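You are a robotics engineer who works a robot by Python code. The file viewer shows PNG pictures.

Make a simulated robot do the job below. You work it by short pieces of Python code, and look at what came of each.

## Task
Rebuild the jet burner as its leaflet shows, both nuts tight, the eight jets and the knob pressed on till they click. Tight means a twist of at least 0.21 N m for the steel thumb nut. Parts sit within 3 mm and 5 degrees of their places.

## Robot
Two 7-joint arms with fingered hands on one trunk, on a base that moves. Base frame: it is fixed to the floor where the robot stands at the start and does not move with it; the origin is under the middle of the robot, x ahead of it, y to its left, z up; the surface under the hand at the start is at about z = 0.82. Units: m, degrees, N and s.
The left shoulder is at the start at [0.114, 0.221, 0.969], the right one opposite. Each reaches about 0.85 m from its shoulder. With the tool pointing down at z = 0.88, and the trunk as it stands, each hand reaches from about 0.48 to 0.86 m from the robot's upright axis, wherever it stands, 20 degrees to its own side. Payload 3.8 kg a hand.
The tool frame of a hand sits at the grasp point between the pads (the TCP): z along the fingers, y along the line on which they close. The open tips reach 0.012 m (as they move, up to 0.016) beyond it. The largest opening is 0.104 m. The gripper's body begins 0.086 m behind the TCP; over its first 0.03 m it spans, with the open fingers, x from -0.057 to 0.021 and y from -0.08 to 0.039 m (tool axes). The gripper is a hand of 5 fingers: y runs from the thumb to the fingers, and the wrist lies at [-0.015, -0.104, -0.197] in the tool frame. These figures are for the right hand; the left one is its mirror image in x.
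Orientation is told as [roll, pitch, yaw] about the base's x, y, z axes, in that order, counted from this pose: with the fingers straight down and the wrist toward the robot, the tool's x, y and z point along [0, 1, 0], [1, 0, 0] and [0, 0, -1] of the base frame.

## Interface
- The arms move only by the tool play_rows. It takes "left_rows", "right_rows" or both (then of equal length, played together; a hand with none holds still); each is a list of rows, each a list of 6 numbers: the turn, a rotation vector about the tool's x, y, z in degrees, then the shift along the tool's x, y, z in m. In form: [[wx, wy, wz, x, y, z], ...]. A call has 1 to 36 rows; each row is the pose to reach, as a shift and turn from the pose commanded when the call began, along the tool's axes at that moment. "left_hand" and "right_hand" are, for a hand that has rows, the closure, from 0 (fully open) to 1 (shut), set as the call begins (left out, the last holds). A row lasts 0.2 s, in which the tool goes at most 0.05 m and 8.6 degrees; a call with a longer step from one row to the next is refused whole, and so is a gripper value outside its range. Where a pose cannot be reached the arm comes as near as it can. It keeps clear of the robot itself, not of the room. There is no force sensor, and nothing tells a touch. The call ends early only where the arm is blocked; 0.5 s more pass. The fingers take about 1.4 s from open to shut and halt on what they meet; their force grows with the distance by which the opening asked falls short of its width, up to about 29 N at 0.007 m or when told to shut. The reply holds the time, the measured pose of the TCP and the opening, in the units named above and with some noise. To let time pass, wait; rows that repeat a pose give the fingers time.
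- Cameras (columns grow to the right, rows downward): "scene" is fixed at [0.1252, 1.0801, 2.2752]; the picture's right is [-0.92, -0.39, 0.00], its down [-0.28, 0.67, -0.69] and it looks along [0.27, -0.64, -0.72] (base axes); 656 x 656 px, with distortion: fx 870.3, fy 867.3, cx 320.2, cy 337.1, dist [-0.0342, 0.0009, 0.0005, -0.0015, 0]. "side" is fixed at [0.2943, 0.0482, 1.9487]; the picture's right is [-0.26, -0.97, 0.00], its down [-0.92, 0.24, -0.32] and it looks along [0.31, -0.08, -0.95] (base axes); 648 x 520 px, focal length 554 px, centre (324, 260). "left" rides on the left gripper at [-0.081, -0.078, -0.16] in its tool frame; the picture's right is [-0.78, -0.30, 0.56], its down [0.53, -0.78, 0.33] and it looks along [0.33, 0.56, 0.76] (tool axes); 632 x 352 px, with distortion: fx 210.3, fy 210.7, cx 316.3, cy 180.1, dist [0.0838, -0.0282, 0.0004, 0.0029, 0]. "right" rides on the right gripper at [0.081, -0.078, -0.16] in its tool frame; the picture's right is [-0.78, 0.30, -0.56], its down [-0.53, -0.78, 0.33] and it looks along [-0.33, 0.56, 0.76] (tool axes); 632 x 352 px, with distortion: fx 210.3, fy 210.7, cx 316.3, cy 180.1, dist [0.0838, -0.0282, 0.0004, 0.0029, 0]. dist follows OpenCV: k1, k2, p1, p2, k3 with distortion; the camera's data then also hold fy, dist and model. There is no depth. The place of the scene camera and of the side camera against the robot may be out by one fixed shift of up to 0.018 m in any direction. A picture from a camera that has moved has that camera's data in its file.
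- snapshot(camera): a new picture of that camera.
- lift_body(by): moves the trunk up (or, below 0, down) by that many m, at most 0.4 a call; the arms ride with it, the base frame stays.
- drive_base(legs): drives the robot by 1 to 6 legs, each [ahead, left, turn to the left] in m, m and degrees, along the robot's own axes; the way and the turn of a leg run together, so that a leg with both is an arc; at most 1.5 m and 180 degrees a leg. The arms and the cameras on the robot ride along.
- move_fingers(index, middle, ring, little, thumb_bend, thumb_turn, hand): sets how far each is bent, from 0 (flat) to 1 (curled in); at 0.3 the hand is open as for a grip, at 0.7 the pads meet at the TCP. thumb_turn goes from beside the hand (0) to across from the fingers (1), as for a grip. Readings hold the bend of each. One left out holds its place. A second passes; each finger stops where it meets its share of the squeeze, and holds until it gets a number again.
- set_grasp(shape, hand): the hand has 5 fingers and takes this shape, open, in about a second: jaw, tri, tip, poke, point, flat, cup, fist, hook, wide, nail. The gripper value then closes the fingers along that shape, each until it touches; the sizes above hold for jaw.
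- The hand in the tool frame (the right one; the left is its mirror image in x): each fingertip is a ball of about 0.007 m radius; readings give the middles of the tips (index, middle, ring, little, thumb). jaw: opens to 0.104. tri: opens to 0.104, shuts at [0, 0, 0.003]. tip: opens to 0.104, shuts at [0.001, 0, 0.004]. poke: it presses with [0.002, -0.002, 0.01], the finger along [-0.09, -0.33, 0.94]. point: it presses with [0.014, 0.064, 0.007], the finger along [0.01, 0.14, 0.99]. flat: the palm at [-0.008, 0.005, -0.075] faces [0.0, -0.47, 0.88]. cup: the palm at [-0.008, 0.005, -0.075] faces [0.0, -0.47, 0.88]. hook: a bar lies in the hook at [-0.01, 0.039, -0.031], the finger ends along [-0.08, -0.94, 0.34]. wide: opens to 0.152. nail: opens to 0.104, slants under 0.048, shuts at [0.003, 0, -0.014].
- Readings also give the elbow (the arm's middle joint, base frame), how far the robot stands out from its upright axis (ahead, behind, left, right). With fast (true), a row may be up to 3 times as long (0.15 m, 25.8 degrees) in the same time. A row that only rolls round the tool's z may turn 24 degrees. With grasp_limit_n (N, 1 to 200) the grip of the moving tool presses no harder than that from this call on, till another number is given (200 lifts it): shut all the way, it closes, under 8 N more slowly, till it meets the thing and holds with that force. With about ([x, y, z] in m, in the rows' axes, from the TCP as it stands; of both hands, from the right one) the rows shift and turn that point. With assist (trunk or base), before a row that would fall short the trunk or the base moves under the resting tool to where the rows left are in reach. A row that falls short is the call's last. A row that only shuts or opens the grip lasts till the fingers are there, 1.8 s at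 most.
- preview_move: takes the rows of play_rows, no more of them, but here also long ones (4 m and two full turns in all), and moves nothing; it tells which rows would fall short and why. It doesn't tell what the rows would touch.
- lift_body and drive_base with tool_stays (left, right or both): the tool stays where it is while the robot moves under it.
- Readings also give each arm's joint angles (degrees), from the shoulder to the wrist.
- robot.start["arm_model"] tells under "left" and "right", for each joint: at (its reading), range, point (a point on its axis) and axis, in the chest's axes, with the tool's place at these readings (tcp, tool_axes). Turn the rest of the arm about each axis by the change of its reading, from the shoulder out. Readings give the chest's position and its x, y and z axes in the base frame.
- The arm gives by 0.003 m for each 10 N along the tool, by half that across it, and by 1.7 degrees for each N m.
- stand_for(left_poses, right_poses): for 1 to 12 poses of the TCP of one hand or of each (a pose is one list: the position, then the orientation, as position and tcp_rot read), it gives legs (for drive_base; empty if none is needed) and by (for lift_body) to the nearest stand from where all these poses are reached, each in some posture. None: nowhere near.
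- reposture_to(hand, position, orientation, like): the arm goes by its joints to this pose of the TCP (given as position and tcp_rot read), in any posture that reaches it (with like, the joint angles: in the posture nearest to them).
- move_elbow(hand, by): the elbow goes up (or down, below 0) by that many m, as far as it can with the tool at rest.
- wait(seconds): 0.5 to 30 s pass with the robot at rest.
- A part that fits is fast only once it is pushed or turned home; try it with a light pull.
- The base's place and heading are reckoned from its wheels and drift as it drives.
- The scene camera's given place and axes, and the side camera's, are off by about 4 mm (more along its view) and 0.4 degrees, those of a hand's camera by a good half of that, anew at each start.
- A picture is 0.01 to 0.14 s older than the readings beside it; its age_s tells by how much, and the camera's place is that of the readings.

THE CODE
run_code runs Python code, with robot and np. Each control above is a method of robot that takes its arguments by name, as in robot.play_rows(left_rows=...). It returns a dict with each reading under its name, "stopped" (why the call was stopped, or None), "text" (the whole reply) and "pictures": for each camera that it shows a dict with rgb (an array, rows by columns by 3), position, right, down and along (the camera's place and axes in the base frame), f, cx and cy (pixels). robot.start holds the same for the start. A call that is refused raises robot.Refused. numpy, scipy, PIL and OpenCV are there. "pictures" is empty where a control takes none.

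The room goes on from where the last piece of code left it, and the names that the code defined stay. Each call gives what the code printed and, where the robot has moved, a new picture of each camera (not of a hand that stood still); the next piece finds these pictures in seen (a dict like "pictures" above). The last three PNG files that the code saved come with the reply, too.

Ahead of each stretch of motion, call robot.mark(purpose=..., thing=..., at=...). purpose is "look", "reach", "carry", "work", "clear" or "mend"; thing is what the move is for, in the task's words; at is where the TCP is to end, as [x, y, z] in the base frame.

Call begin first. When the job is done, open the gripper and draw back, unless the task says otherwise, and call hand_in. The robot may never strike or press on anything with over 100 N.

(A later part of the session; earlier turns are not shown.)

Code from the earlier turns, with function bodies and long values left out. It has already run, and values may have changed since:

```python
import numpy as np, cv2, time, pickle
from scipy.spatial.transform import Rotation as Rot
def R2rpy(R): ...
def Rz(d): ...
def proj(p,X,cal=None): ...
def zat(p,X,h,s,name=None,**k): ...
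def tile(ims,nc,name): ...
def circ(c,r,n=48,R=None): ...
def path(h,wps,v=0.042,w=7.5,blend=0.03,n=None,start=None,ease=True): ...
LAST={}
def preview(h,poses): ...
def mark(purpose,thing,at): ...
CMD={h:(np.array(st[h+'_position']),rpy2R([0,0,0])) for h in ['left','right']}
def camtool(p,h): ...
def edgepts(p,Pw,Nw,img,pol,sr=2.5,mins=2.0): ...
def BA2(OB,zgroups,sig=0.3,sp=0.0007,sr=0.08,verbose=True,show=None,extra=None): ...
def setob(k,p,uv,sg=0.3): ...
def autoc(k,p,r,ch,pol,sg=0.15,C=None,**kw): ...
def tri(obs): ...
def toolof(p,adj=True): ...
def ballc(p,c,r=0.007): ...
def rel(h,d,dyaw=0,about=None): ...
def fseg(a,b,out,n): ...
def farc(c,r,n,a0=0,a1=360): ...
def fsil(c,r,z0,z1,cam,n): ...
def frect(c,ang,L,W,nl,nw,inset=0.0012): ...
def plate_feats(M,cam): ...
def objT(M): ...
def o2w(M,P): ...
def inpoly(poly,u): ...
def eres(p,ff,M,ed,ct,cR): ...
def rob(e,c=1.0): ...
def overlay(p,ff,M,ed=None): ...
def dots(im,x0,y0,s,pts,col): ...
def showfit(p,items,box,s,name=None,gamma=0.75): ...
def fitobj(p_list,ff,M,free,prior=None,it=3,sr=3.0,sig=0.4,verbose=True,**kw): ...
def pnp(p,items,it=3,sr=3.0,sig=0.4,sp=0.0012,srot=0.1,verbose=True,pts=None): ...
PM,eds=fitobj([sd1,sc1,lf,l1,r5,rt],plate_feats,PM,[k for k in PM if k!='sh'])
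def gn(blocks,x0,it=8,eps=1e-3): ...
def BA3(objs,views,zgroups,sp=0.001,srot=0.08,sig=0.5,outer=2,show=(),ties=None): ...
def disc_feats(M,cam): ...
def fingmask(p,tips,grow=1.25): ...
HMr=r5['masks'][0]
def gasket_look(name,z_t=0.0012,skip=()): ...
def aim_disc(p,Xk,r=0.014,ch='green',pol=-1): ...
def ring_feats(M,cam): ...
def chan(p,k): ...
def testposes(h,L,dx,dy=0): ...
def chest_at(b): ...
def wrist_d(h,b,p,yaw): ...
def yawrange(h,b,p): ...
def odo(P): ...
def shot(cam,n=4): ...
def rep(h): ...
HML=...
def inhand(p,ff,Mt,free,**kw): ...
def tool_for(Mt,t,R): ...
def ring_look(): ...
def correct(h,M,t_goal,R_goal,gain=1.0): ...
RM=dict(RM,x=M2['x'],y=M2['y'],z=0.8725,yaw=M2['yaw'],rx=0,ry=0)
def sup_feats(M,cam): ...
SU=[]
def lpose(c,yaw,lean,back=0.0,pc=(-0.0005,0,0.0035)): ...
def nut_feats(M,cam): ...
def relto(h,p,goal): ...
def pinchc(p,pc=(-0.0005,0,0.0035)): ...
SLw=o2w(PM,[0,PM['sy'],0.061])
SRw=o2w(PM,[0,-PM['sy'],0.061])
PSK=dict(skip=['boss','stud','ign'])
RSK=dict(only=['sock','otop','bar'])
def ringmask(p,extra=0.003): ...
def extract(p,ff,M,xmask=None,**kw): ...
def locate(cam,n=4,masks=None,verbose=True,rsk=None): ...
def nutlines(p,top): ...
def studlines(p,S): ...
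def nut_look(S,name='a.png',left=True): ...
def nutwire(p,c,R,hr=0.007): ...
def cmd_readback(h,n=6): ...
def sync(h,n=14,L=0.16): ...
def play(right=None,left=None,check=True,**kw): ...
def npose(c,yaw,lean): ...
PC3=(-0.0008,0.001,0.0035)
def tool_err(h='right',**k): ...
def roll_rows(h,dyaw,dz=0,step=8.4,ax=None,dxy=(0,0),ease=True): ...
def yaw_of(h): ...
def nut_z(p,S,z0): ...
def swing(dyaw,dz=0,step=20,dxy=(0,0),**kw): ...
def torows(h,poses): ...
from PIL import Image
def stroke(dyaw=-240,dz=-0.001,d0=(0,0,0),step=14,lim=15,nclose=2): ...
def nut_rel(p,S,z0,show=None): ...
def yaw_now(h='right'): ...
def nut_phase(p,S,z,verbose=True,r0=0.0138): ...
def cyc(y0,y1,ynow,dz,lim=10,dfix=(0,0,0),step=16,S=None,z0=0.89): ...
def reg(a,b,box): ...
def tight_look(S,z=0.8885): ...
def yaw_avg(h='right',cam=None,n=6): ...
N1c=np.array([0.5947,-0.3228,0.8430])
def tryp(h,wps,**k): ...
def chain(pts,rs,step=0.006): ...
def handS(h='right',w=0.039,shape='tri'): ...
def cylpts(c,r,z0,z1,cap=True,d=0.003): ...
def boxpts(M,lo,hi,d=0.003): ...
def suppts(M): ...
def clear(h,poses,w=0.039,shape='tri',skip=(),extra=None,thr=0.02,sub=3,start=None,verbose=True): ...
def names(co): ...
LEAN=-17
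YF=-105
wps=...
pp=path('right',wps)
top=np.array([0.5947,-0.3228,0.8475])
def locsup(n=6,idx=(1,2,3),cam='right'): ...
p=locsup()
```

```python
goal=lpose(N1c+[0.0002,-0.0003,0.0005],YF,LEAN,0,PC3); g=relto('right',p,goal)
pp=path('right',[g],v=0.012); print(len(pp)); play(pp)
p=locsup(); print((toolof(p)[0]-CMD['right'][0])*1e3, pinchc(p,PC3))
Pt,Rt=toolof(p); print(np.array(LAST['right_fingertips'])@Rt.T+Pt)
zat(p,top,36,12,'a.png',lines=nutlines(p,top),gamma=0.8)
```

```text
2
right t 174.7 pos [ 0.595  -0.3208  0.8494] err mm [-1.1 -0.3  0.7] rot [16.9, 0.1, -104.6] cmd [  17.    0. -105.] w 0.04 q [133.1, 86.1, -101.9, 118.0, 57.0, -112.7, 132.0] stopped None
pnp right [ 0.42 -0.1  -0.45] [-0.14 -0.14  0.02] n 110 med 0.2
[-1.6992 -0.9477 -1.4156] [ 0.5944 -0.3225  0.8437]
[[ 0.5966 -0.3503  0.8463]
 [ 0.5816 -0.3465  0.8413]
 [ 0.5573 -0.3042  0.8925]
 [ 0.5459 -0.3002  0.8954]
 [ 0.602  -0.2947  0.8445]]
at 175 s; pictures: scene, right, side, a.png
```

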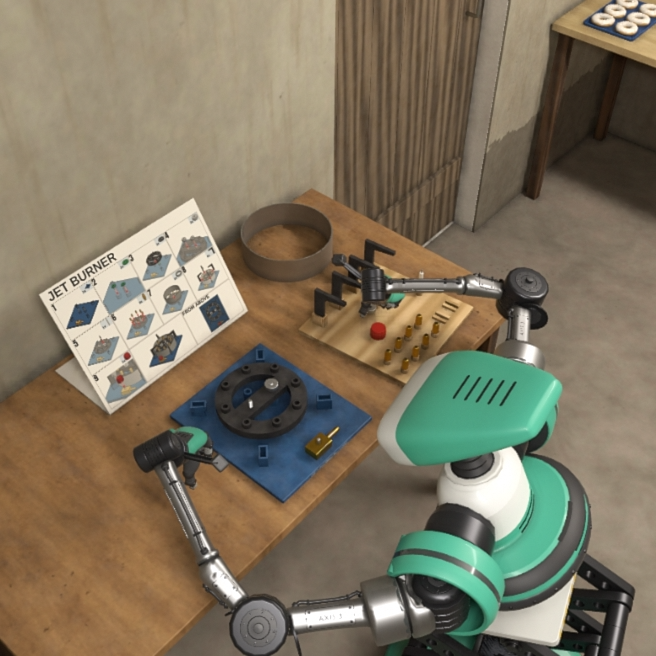

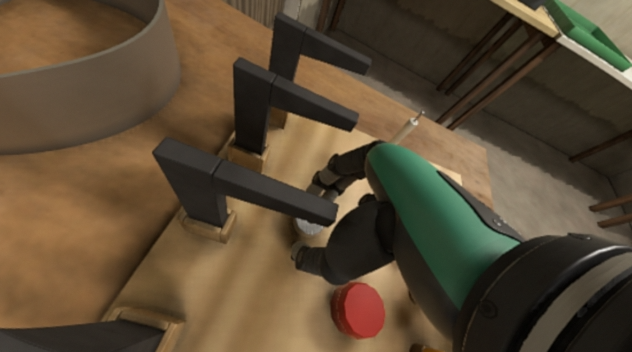

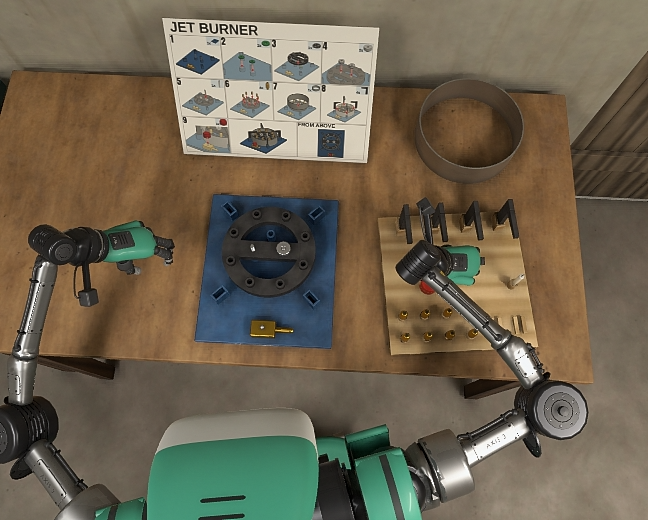

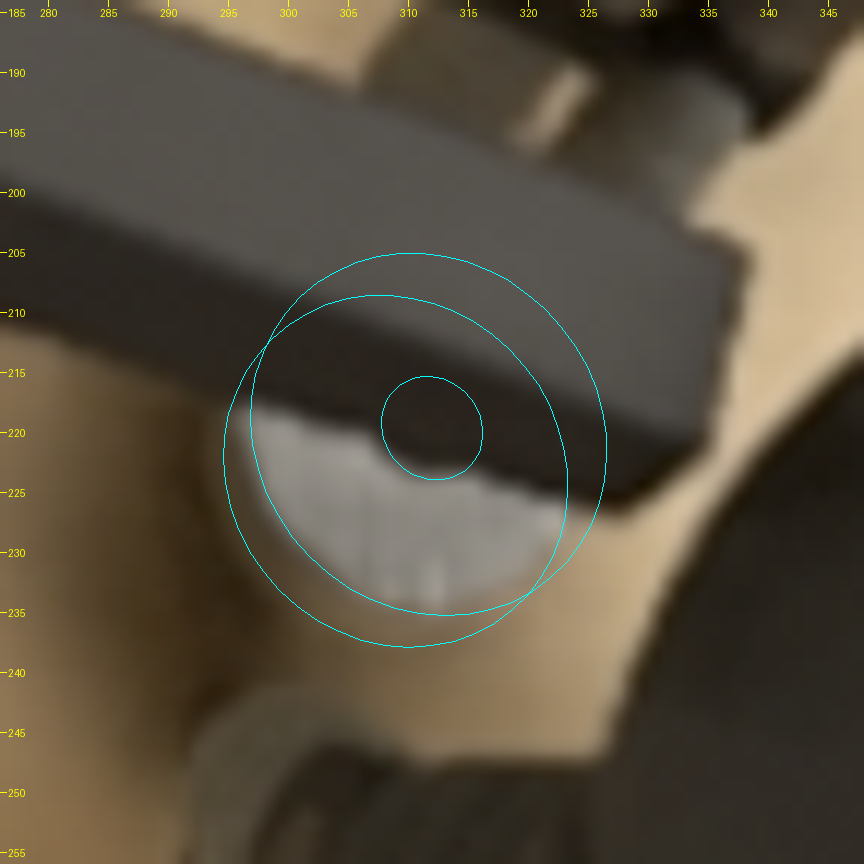

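```python
g=rel('right',(0.0002,-0.0005,-0.0008))
play([g,g],rh=1.0,grasp_limit_n=15)
print(LAST['right_fingertips'])
p=locsup(); print(pinchc(p,PC3)); pG=p
zat(p,top,36,12,'a.png',lines=nutlines(p,top),gamma=0.8)
NUTX=np.array([[-0.0008,0.001,0.006,0.014]])
SLt=np.array([SLw[0],SLw[1],0.8916])
wps=[lpose(N1c+[-0.005,0.001,0.002],YF,LEAN,0.025,PC3),lpose([0.570,-0.300,0.888],-88,-15,0,PC3),lpose([0.555,-0.22,0.908],-62,-15,0,PC3),lpose([0.62,-0.07,0.935],-60,LEAN,0,PC3),lpose(SLt+[0,0,0.03],-60,LEAN,0,PC3),lpose(SLt+[0,0,0.016],-60,LEAN,0,PC3)]
pp=path('right',wps); clear('right',pp,w=0.024,extra=NUTX); print(len(pp),preview('right',pp)[:200])
```

```text
right t 176.2 pos [ 0.5954 -0.3208  0.8485] err mm [-0.9  0.2  0.6] rot [16.9, 0.1, -104.6] cmd [  17.    0. -105.] w 0.0214 q [132.9, 86.1, -101.9, 117.9, 56.9, -112.5, 132.0] stopped None
[[0.0092, 0.0162, 0.004], [-0.0097, 0.016, 0.0034], [-0.0249, -0.0076, -0.0592], [-0.0358, -0.0084, -0.0643], [0.0001, -0.0196, 0.0028]]
pnp right [ 1.1   1.13 -1.5 ] [-0.14 -0.11  0.05] n 109 med 0.26
[ 0.5949 -0.3228  0.8423]
clear: studL -1mm row17 load, table -0mm row1 load, SU2 6mm row1 index, SU1 10mm row1 thumb, ring 19mm row17 load
17 every row is in reach
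right fingertips at the last pose, as now bent (base frame): [[0.724, 0.071, 0.911], [0.709, 0.062, 0.906], [0.669, 0.065, 0.961], [0.658, 0.06, 0.964], [0.699, 0.098, 0.909]]
at 176 s; pictures: scene, right, side, a.png
```

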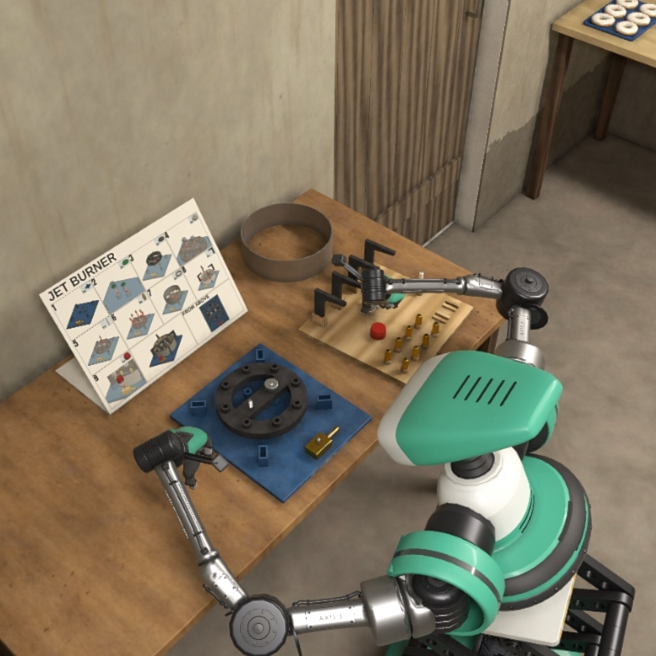

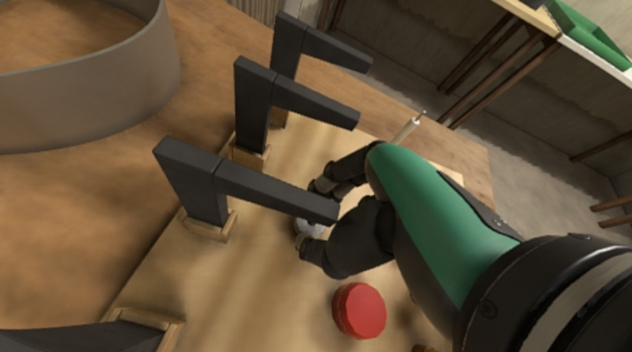

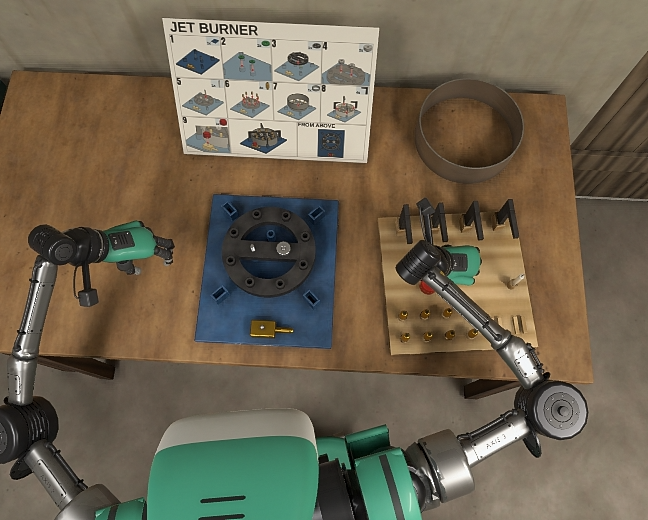

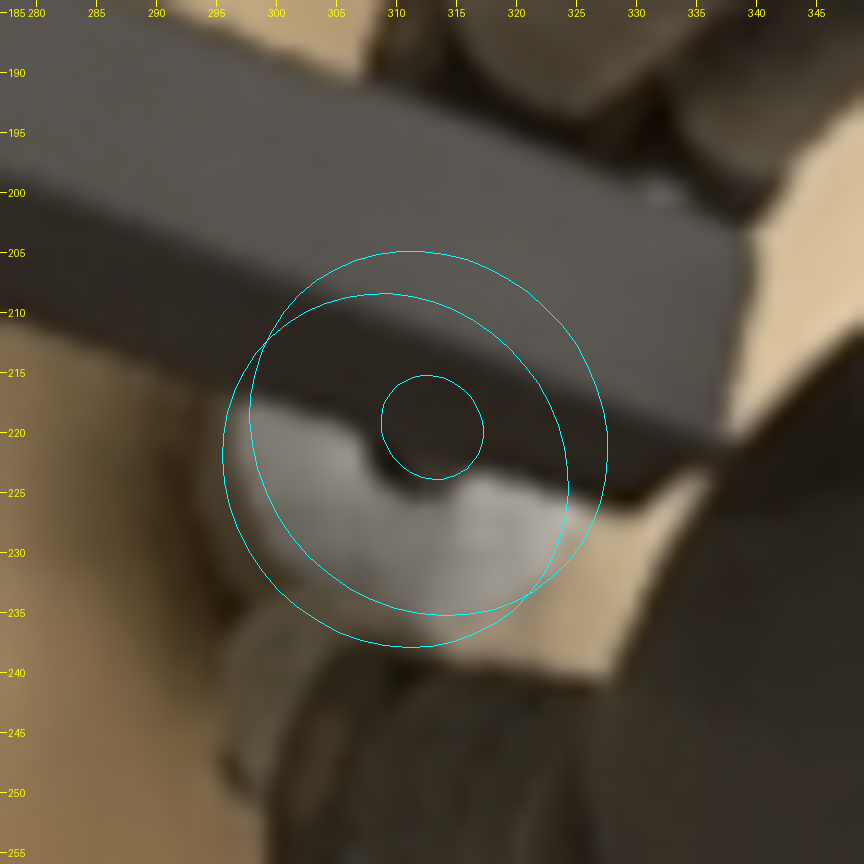

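```python
mark('carry','second steel thumb nut',lpose(SLt+[0,0,-0.002],20,LEAN,0,PC3)[0])
wps=[lpose(N1c+[-0.004,0.001,0.002],YF,LEAN,0.025,PC3),lpose([0.570,-0.300,0.888],-88,-15,0,PC3),lpose([0.552,-0.22,0.908],-58,-15,0,PC3),lpose([0.615,-0.07,0.935],-15,LEAN,0,PC3),lpose(SLt+[0,0,0.04],20,LEAN,0,PC3),lpose(SLt+[0,0,0.021],20,LEAN,0,PC3)]
pp=path('right',wps); clear('right',pp,w=0.024,extra=NUTX)
st=[lpose(SLt+[0,0,-0.002],y,LEAN,0,PC3) for y in np.arange(20,-111,-13)]
print(len(pp),preview('right',pp+st)[:200]); clear('right',st,w=0.024,start=st[0],skip=['studL'])
play(pp)
p=locate('right',n=6); l=locate('left',n=8)
Pt,Rt=toolof(p); print((Pt-CMD['right'][0])*1e3,R2rpy(Rt),LAST['right_fingertips'])
top=pinchc(p,PC3)+[0,0,0.0048]
tile([zat(p,top,30,11,lines=nutlines(p,top)+studlines(p,SLt),gamma=0.7),zat(l,top-[0,0,0.010],30,11,lines=nutlines(l,top)+studlines(l,SLt),gamma=0.7),zat(p,top,30,11,gamma=0.7),zat(l,top-[0,0,0.010],30,11,gamma=0.7)],2,'a.png')
```

```text
clear: table 0mm row1 load, studL 4mm row20 load, SU2 6mm row1 index, SU1 9mm row1 thumb
20 every row is in reach
right fingertips at the last pose, as now bent (base frame): [[0.713, 0.062, 0.893], [0.696, 0.068, 0.888], [0.673, 0.101, 0.943], [0.661, 0.106, 0.946], [0.716, 0.099, 0.891]]
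clear: ring 7mm row5 middle, socks 13mm row8 thumb, nutR 13mm row9 middle
right t 180.7 pos [0.7084 0.0746 0.9176] err mm [-0.9 -2.2  1.4] rot [17.1, -0.2, 20.2] cmd [17.  0. 20.] w 0.0183 q [129.4, 50.0, -91.8, 100.9, 96.0, -60.2, 39.1] stopped None
pnp right [ 0.68 -0.19 -1.15] [ 0.17 -0.05  0.07] n 157 med 0.11
pnp left [-0.09 -2.15 -1.12] [-0.06 -0.   -0.03] n 223 med 0.19
[-2.7868 -2.5501  0.24  ] [17.2514 -0.2158 20.1817] [[0.0091, 0.0148, 0.0036], [-0.0085, 0.0152, 0.0025], [-0.0249, -0.0042, -0.0656], [-0.0366, -0.0066, -0.0712], [-0.0009, -0.0199, 0.0029]]
at 181 s; pictures: scene, right, side, a.png
```

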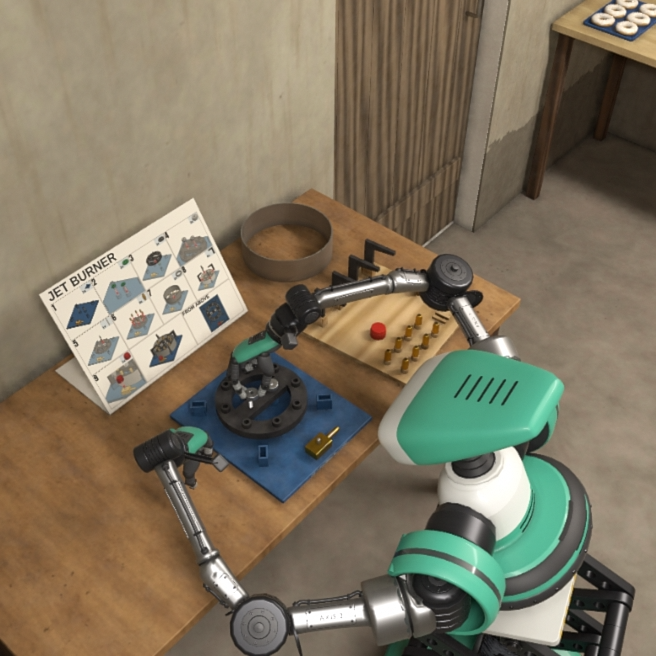

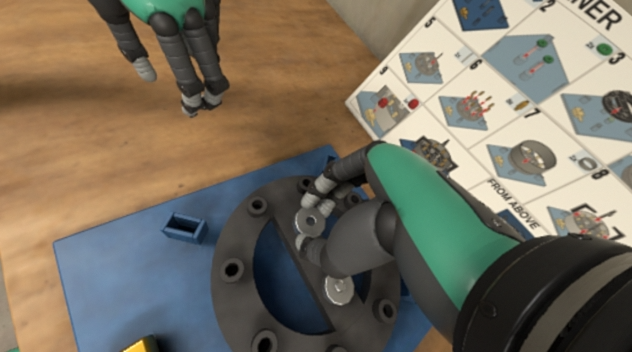

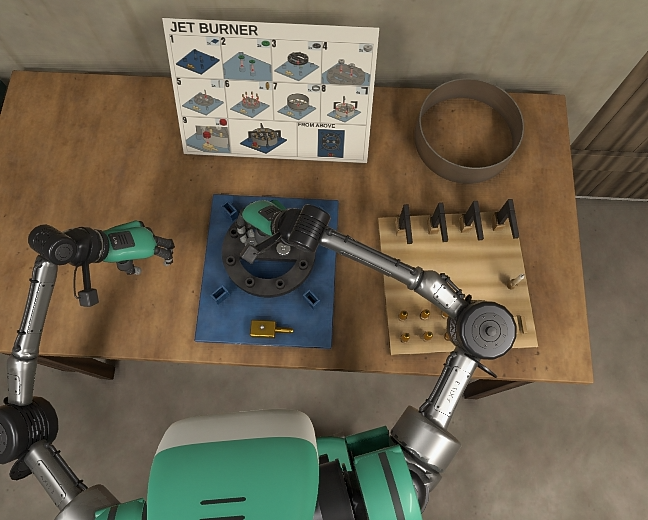

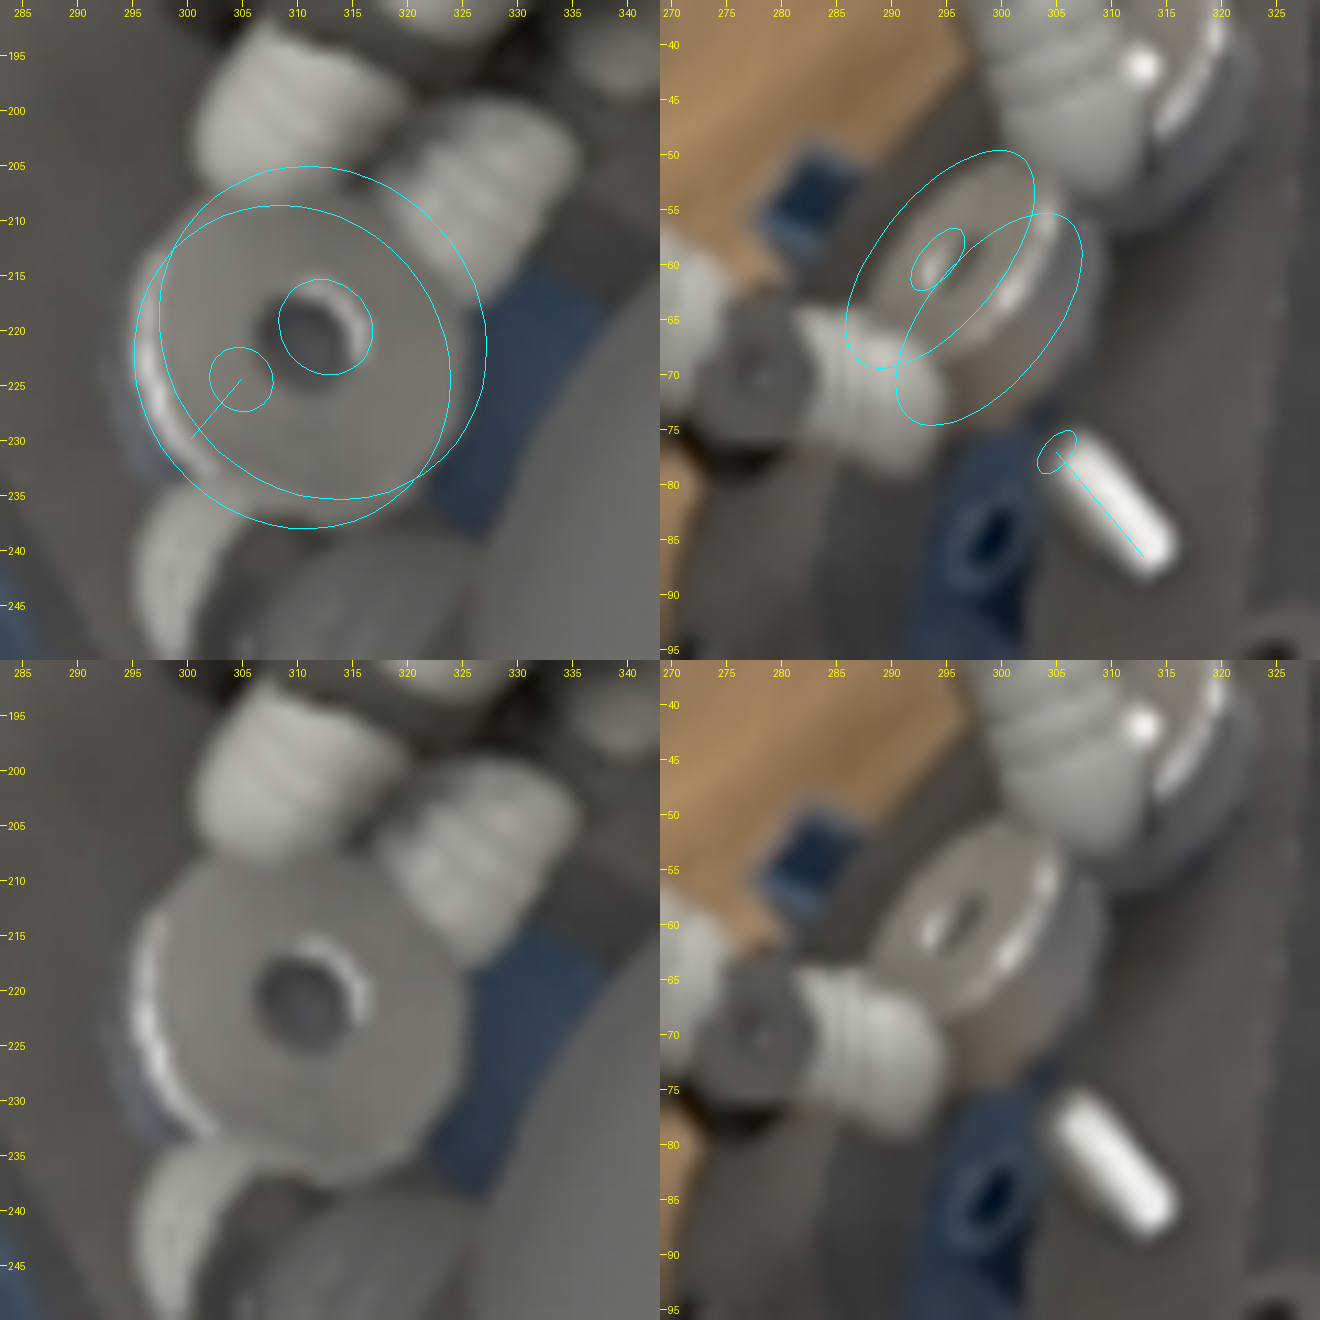

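```python
def plate_only(cam,n=8):
    q=shot(cam,n); q['masks']=[HMr if cam=='right' else HML]
    q['eds']=pnp(q,[(plate_feats,PM,dict(PSK,xmask=[ringmask]))],sp=0.0015,verbose=True); return q
sC=shot('side',8); sC['masks']=[]
pnp(sC,[(plate_feats,PM,dict(PSK,xmask=[ringmask]))],sp=0.0015,verbose=True)
p2=plate_only('right'); l2=plate_only('left')
for vs in([p2],[l2],[sC],[p2,l2,sC]):
    M,e=fitobj(vs,ring_feats,dict(RM),['x','y','yaw'] if len(vs)==1 else ['x','y','yaw','z','rx','ry'],verbose=False,**RSK); print({k:round(float(M[k]),4) for k in('x','y','z','yaw','rx','ry')})
print({k:round(float(RM[k]),4) for k in('x','y','z','yaw','rx','ry')})
T=tri([(p,(311.1,221.0)),(l,(295.7,60.3))]); print(T)
```

```text
pnp side [ 0.52  0.08 -0.57] [ 0.01  0.01 -0.02] n 181 med 0.1
pnp right [ 0.99  0.47 -0.73] [0.03 0.   0.06] n 69 med 0.09
pnp left [-0.16 -1.94 -0.47] [-0.02 -0.01  0.05] n 61 med 0.09
{'x': 0.7002, 'y': 0.0467, 'z': 0.8725, 'yaw': -18.0926, 'rx': 0.0, 'ry': 0.0}
{'x': 0.7005, 'y': 0.0464, 'z': 0.8725, 'yaw': -18.1042, 'rx': 0.0, 'ry': 0.0}
{'x': 0.7001, 'y': 0.0467, 'z': 0.8725, 'yaw': -18.118, 'rx': 0.0, 'ry': 0.0}
{'x': 0.7002, 'y': 0.0467, 'z': 0.873, 'yaw': -18.1188, 'rx': -0.0822, 'ry': -0.2071}
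{'x': 0.6999, 'y': 0.0466, 'z': 0.8725, 'yaw': -17.9729, 'rx': 0.0, 'ry': 0.0}
(array([0.7063, 0.0751, 0.9159]), array([ 0.0465, -0.0553,  0.0999, -0.0252]))
at 181 s; pictures: none, as the robot has not moved
```

```python
RM.update(x=0.7002,y=0.0467,z=0.8728,yaw=-18.1)
SOCK=[np.array([RM['x'],RM['y'],RM['z']+RM['jh']])+Rz(RM['yaw']+22.5+45*i)@[0.080,0,0] for i in range(8)]
p=locate('right',n=8); l=locate('left',n=8)
T,res=tri([(p,(311.1,221.0)),(l,(295.7,60.3))]); print(T,res,(T-SLt)*1e3)
print('nutR check',tri([(p,(339.3,289.0)),(l,(313.2,42.3))]))
def wire(q,T,R=np.eye(3)): return [proj(q,circ(T+R@np.array([0,0,z_]),r_,R=R)) for z_,r_ in((0,0.013),(-0.001,0.0142),(-0.009,0.0142),(0,0.0045),(-0.0155,0.008))]
nR=np.array([SRw[0],SRw[1],0.8885])
tile([zat(p,T,22,15,lines=wire(p,T),gamma=0.7),zat(l,T-[0,0,0.008],22,15,lines=wire(l,T)+studlines(l,SLt),gamma=0.7),zat(p,nR,22,15,lines=wire(p,nR),gamma=0.7),zat(l,nR,22,15,lines=wire(l,nR),gamma=0.7)],2,'a.png')
```

```text
pnp right [ 1.17  0.24 -0.91] [0.09 0.03 0.09] n 157 med 0.1
pnp left [-0.03 -2.03 -0.57] [-0.03 -0.   -0.  ] n 224 med 0.19
[0.7065 0.0753 0.9162] [ 0.0595 -0.0708  0.128  -0.0325] [-3.6659 -2.0718 24.6308]
nutR check (array([0.6885, 0.0153, 0.8878]), array([-0.0895,  0.0973, -0.208 ,  0.063 ]))
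at 181 s; pictures: a.png
```

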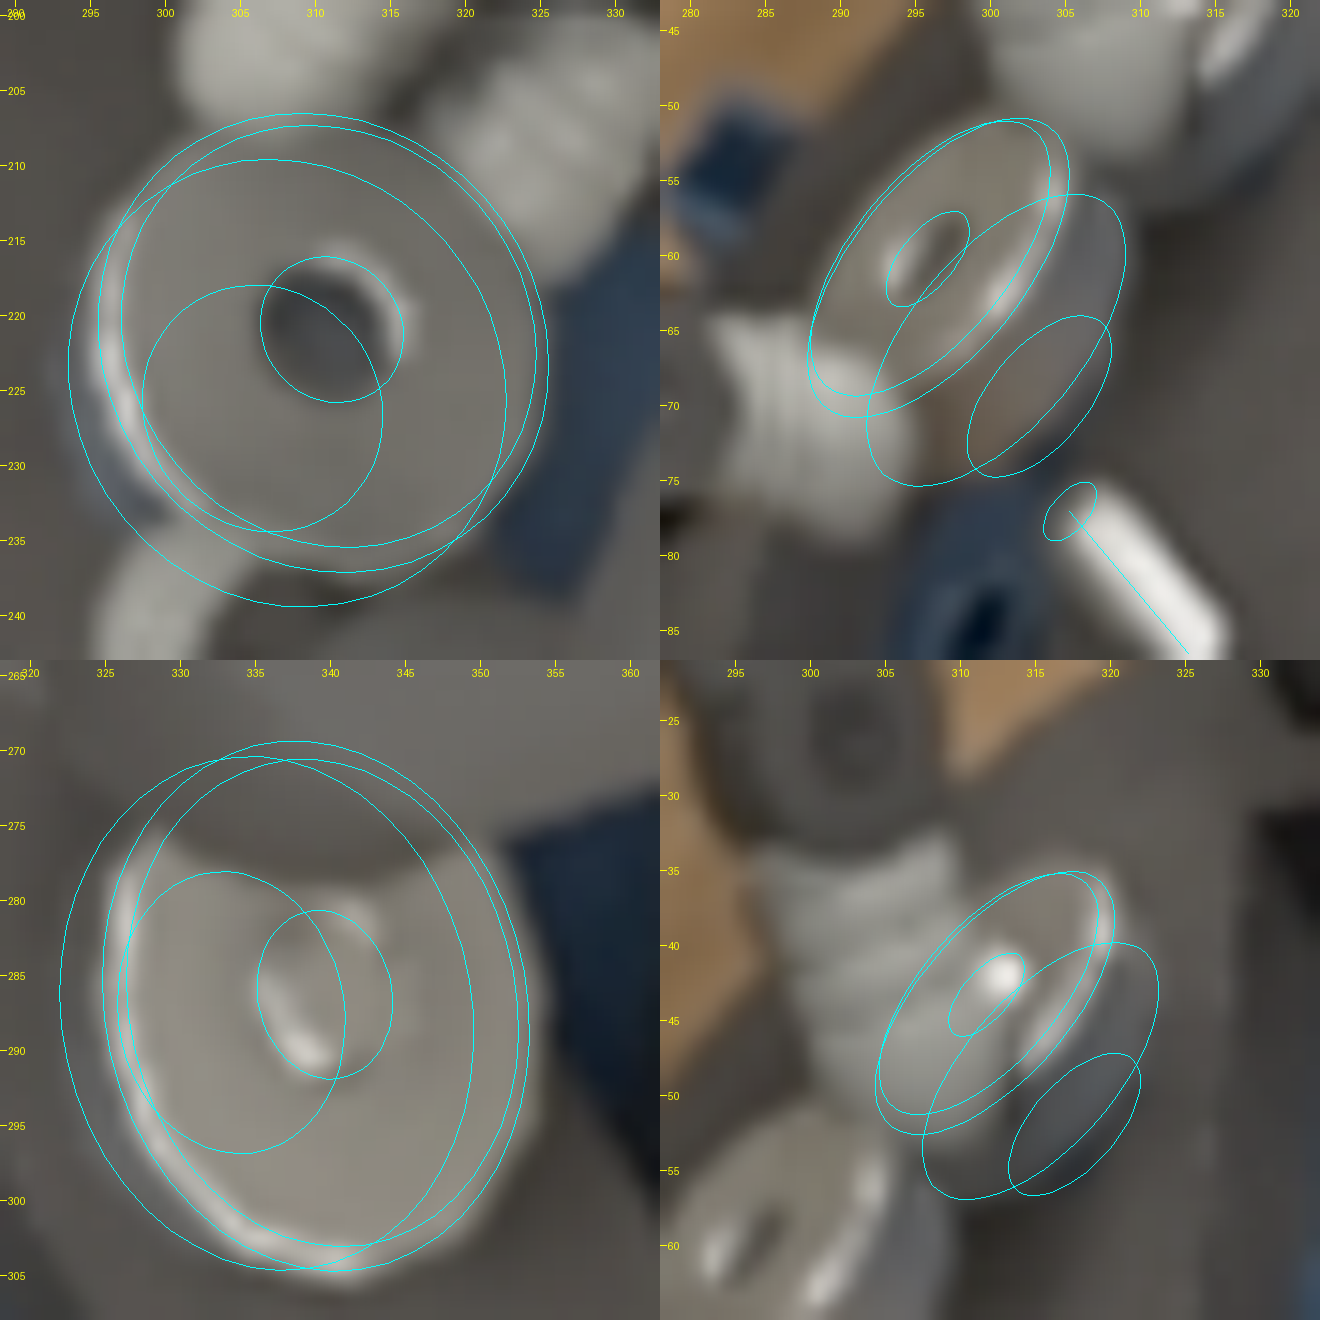

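```python
Pt,Rt=toolof(p); NT=Rt.T@(T-Pt); print(NT)
g=rel('right',(0.00345,0.00195,0.9095-T[2])); play([rel('right',(0.003,0.0017,-0.003)),g])
def nut2(name='a.png'):
    p=locate('right',n=6,verbose=False); l=locate('left',n=8,verbose=False); Pt,Rt=toolof(p); T=Pt+Rt@NT
    print('tool-cmd',np.round((Pt-CMD['right'][0])*1e3,1),'top',T,'off',np.round((T-SLt)*1e3,1))
    tile([zat(p,T,22,15,lines=wire(p,T)[:4]+studlines(p,SLt),gamma=0.7),zat(l,T-[0,0,0.012],22,15,lines=wire(l,T)+studlines(l,SLt),gamma=0.7)],2,name); return p,l,T
p,l,T=nut2()
```

```text
[0.0008 0.     0.0006]
right t 181.6 pos [0.7118 0.0769 0.9102] err mm [-1.  -1.8  0.7] rot [17.0, -0.2, 20.1] cmd [17.  0. 20.] w 0.0189 q [132.0, 49.5, -94.8, 100.7, 97.0, -58.5, 39.3] stopped None
tool-cmd [-2.7 -1.4 -0.6] top [0.7097 0.0782 0.9085] off [-0.4  0.8 16.9]
at 182 s; pictures: scene, right, side, a.png
```

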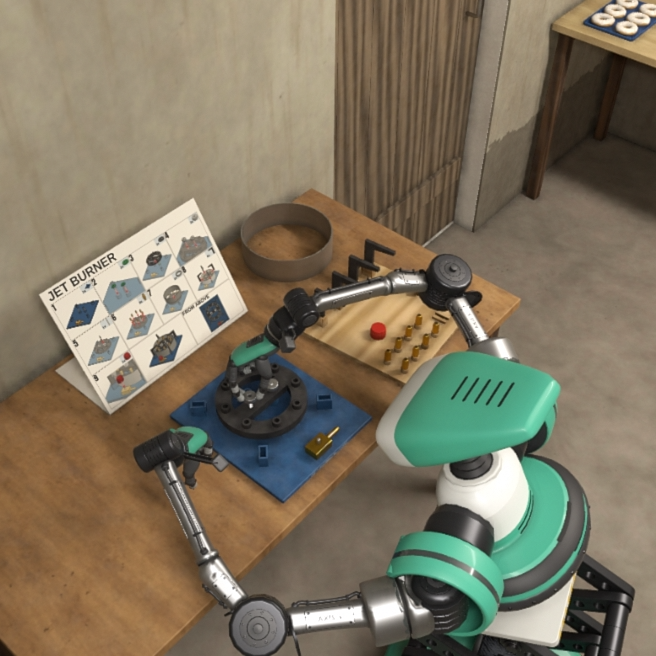

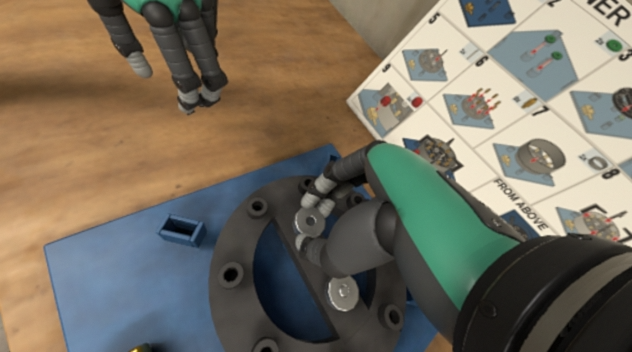

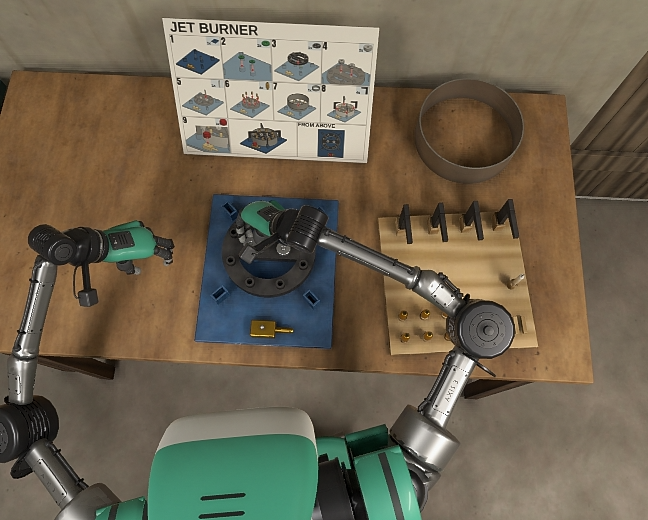

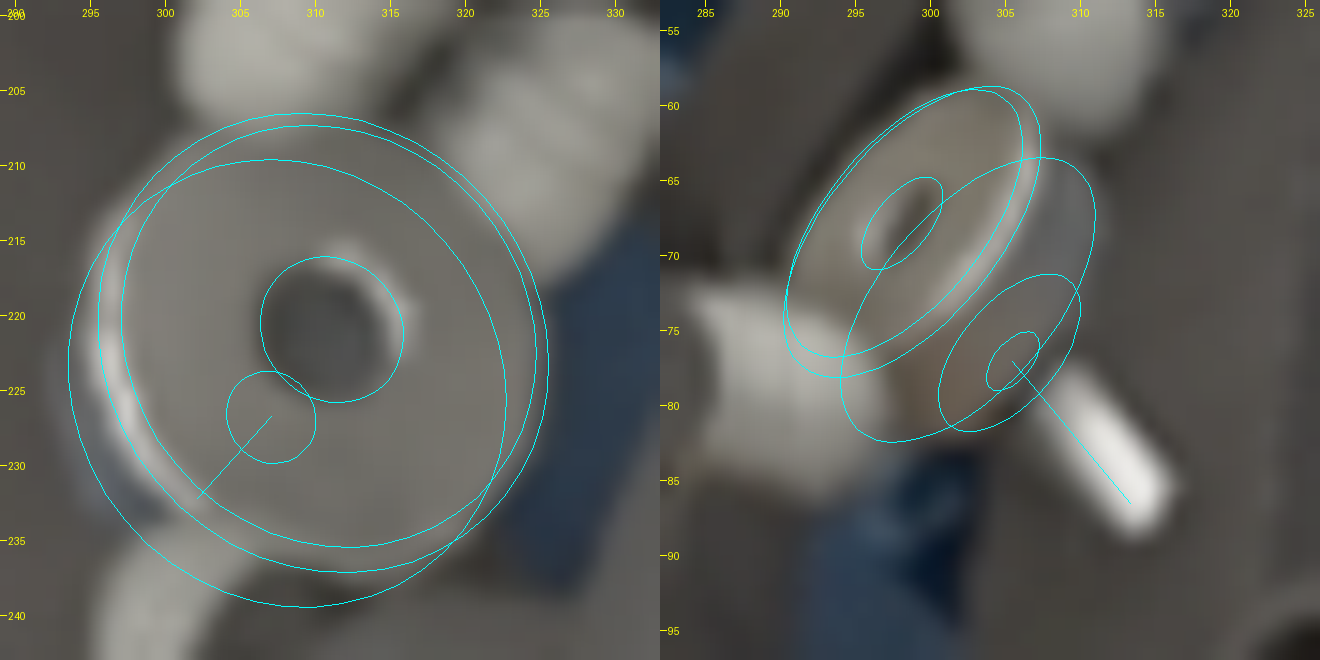

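```python
play([rel('right',(0.0005,-0.0007,-0.0005)),rel('right',(0.0005,-0.0007,-0.003)),rel('right',(0.0005,-0.0007,-0.0055))])
p,l,T=nut2(); print(LAST['right_fingertips'])
```

```text
right t 182.6 pos [0.7108 0.0779 0.9075] err mm [-2.5 -0.1  3.5] rot [17.1, -0.2, 20.1] cmd [17.  0. 20.] w 0.0193 q [131.6, 49.7, -94.8, 101.0, 96.6, -58.1, 39.4] stopped None
tool-cmd [-3.4 -0.8  2.1] top [0.7096 0.0781 0.9057] off [-0.6  0.7 14.1]
[[0.0094, 0.0166, 0.0033], [-0.0097, 0.0144, 0.0025], [-0.0249, -0.0042, -0.0656], [-0.0366, -0.0066, -0.0712], [0.0015, -0.0199, 0.0025]]
at 183 s; pictures: scene, right, side, a.png
```

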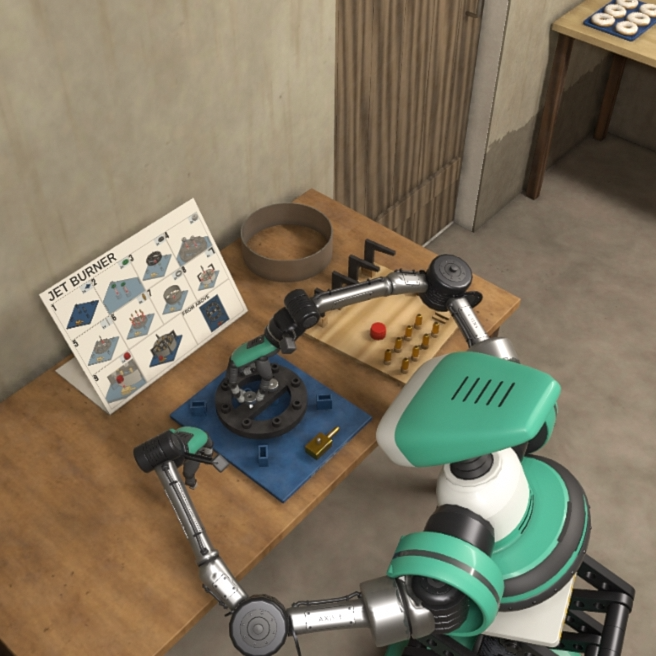

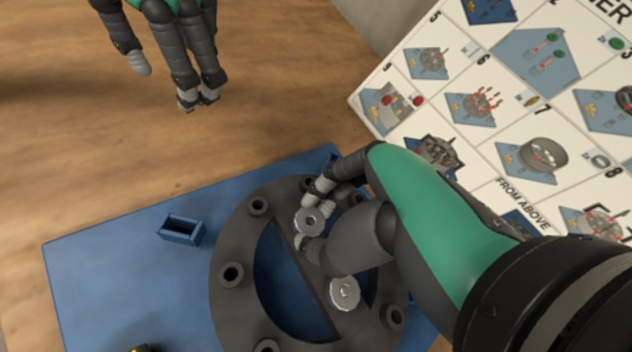

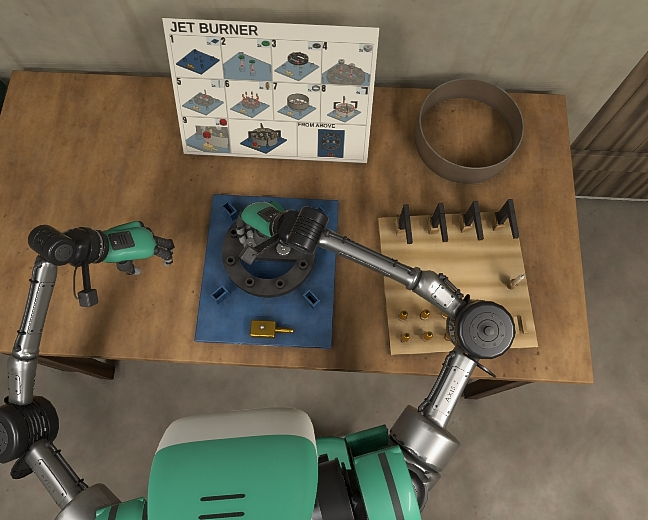

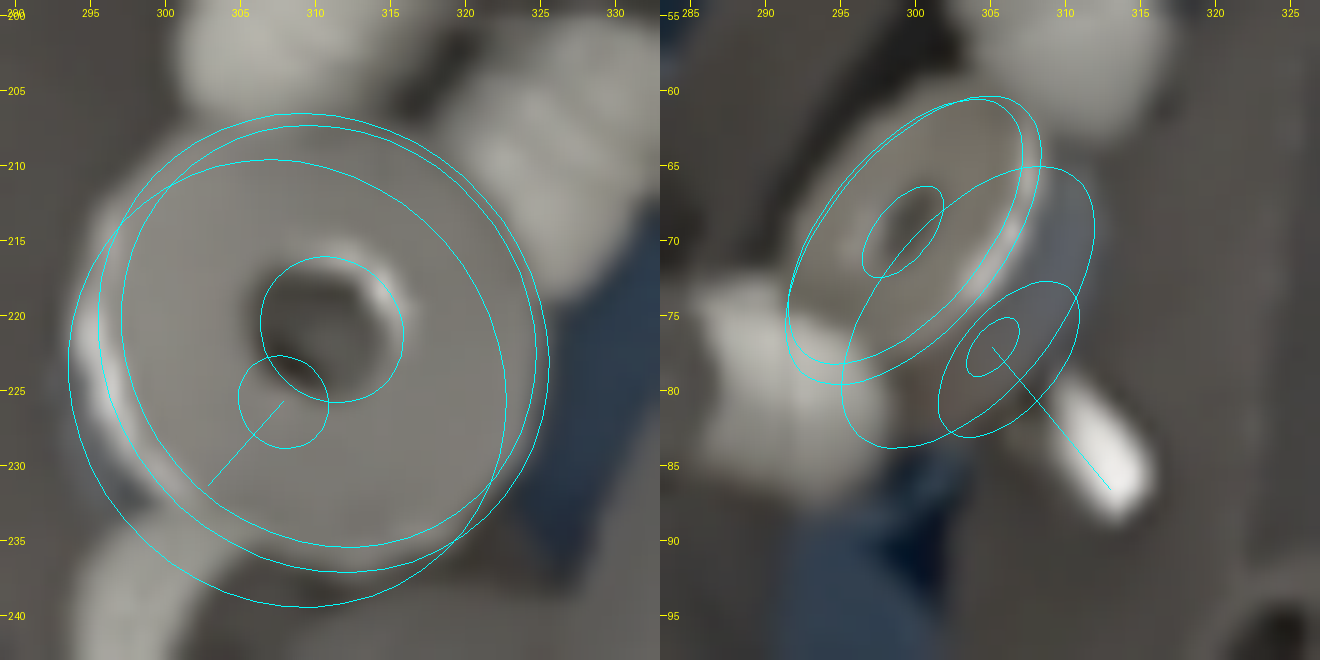

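```python
T2,res=tri([(p,(310.3,220.8)),(l,(298.3,68.6))]); print(T2,res,(T2-SLt)*1e3)
def nutf(M,cam):
    a=np.degrees(np.arctan2(cam[1],cam[0]))
    return {'far':(*farc([0,0,-0.0003],0.0140,30,a+100,a+260),'gray',-1),'near':(*farc([0,0,-0.0007],0.0143,30,a-75,a+75),'gray',-1)}
def maskp(q):
    q=dict(q); q['masks']=[]; q.pop('ch',None); return q
ims=[]
for rx,ry in((0,0),(-5,0),(-10,0),(-5,-4)):
    R=Rot.from_euler('xy',[rx,ry],degrees=True).as_matrix()
    ims+=[zat(p,T2,20,11,lines=wire(p,T2,R)[1:4],gamma=0.7),zat(l,T2-[0,0,0.008],20,11,lines=wire(l,T2,R)[1:],gamma=0.7)]
tile(ims[0::2]+ims[1::2],4,'a.png')
```

```text
[0.7088 0.0788 0.9074] [ 0.2869 -0.3377  0.6363 -0.1562] [-1.3724  1.4022 15.7758]
at 183 s; pictures: a.png
```

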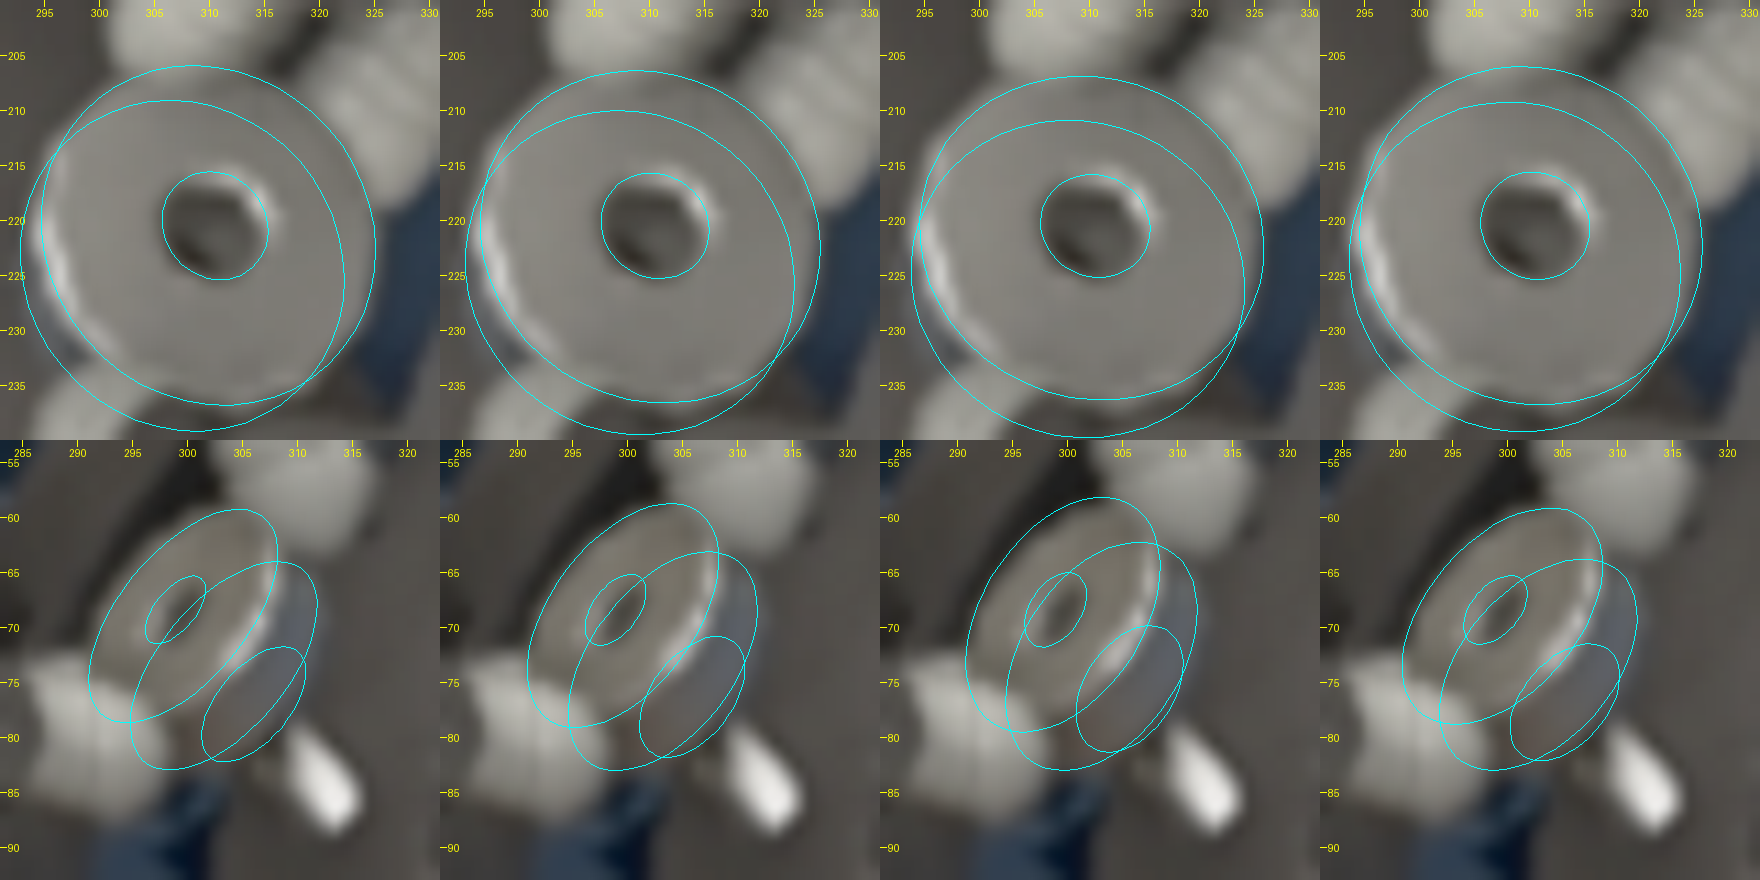

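```python
play([rel('right',(0.0001,-0.0002,0.002)),rel('right',(0.0003,-0.0006,0.0028))])
p,l,T=nut2(); print(LAST['right_fingertips'])
```

```text
right t 183.3 pos [0.7111 0.077  0.908 ] err mm [-2.5 -0.4  1.2] rot [17.0, 0.0, 20.2] cmd [17.  0. 20.] w 0.0196 q [131.7, 49.7, -94.7, 100.9, 96.7, -58.4, 39.3] stopped None
tool-cmd [-3.5 -0.7 -0.3] top [0.7097 0.0776 0.9061] off [-0.4  0.2 14.5]
[[0.0094, 0.0166, 0.0033], [-0.0093, 0.0147, 0.0046], [-0.0249, -0.0042, -0.0656], [-0.0366, -0.0066, -0.0712], [0.0015, -0.0199, 0.0025]]
at 183 s; pictures: scene, side, a.png
```

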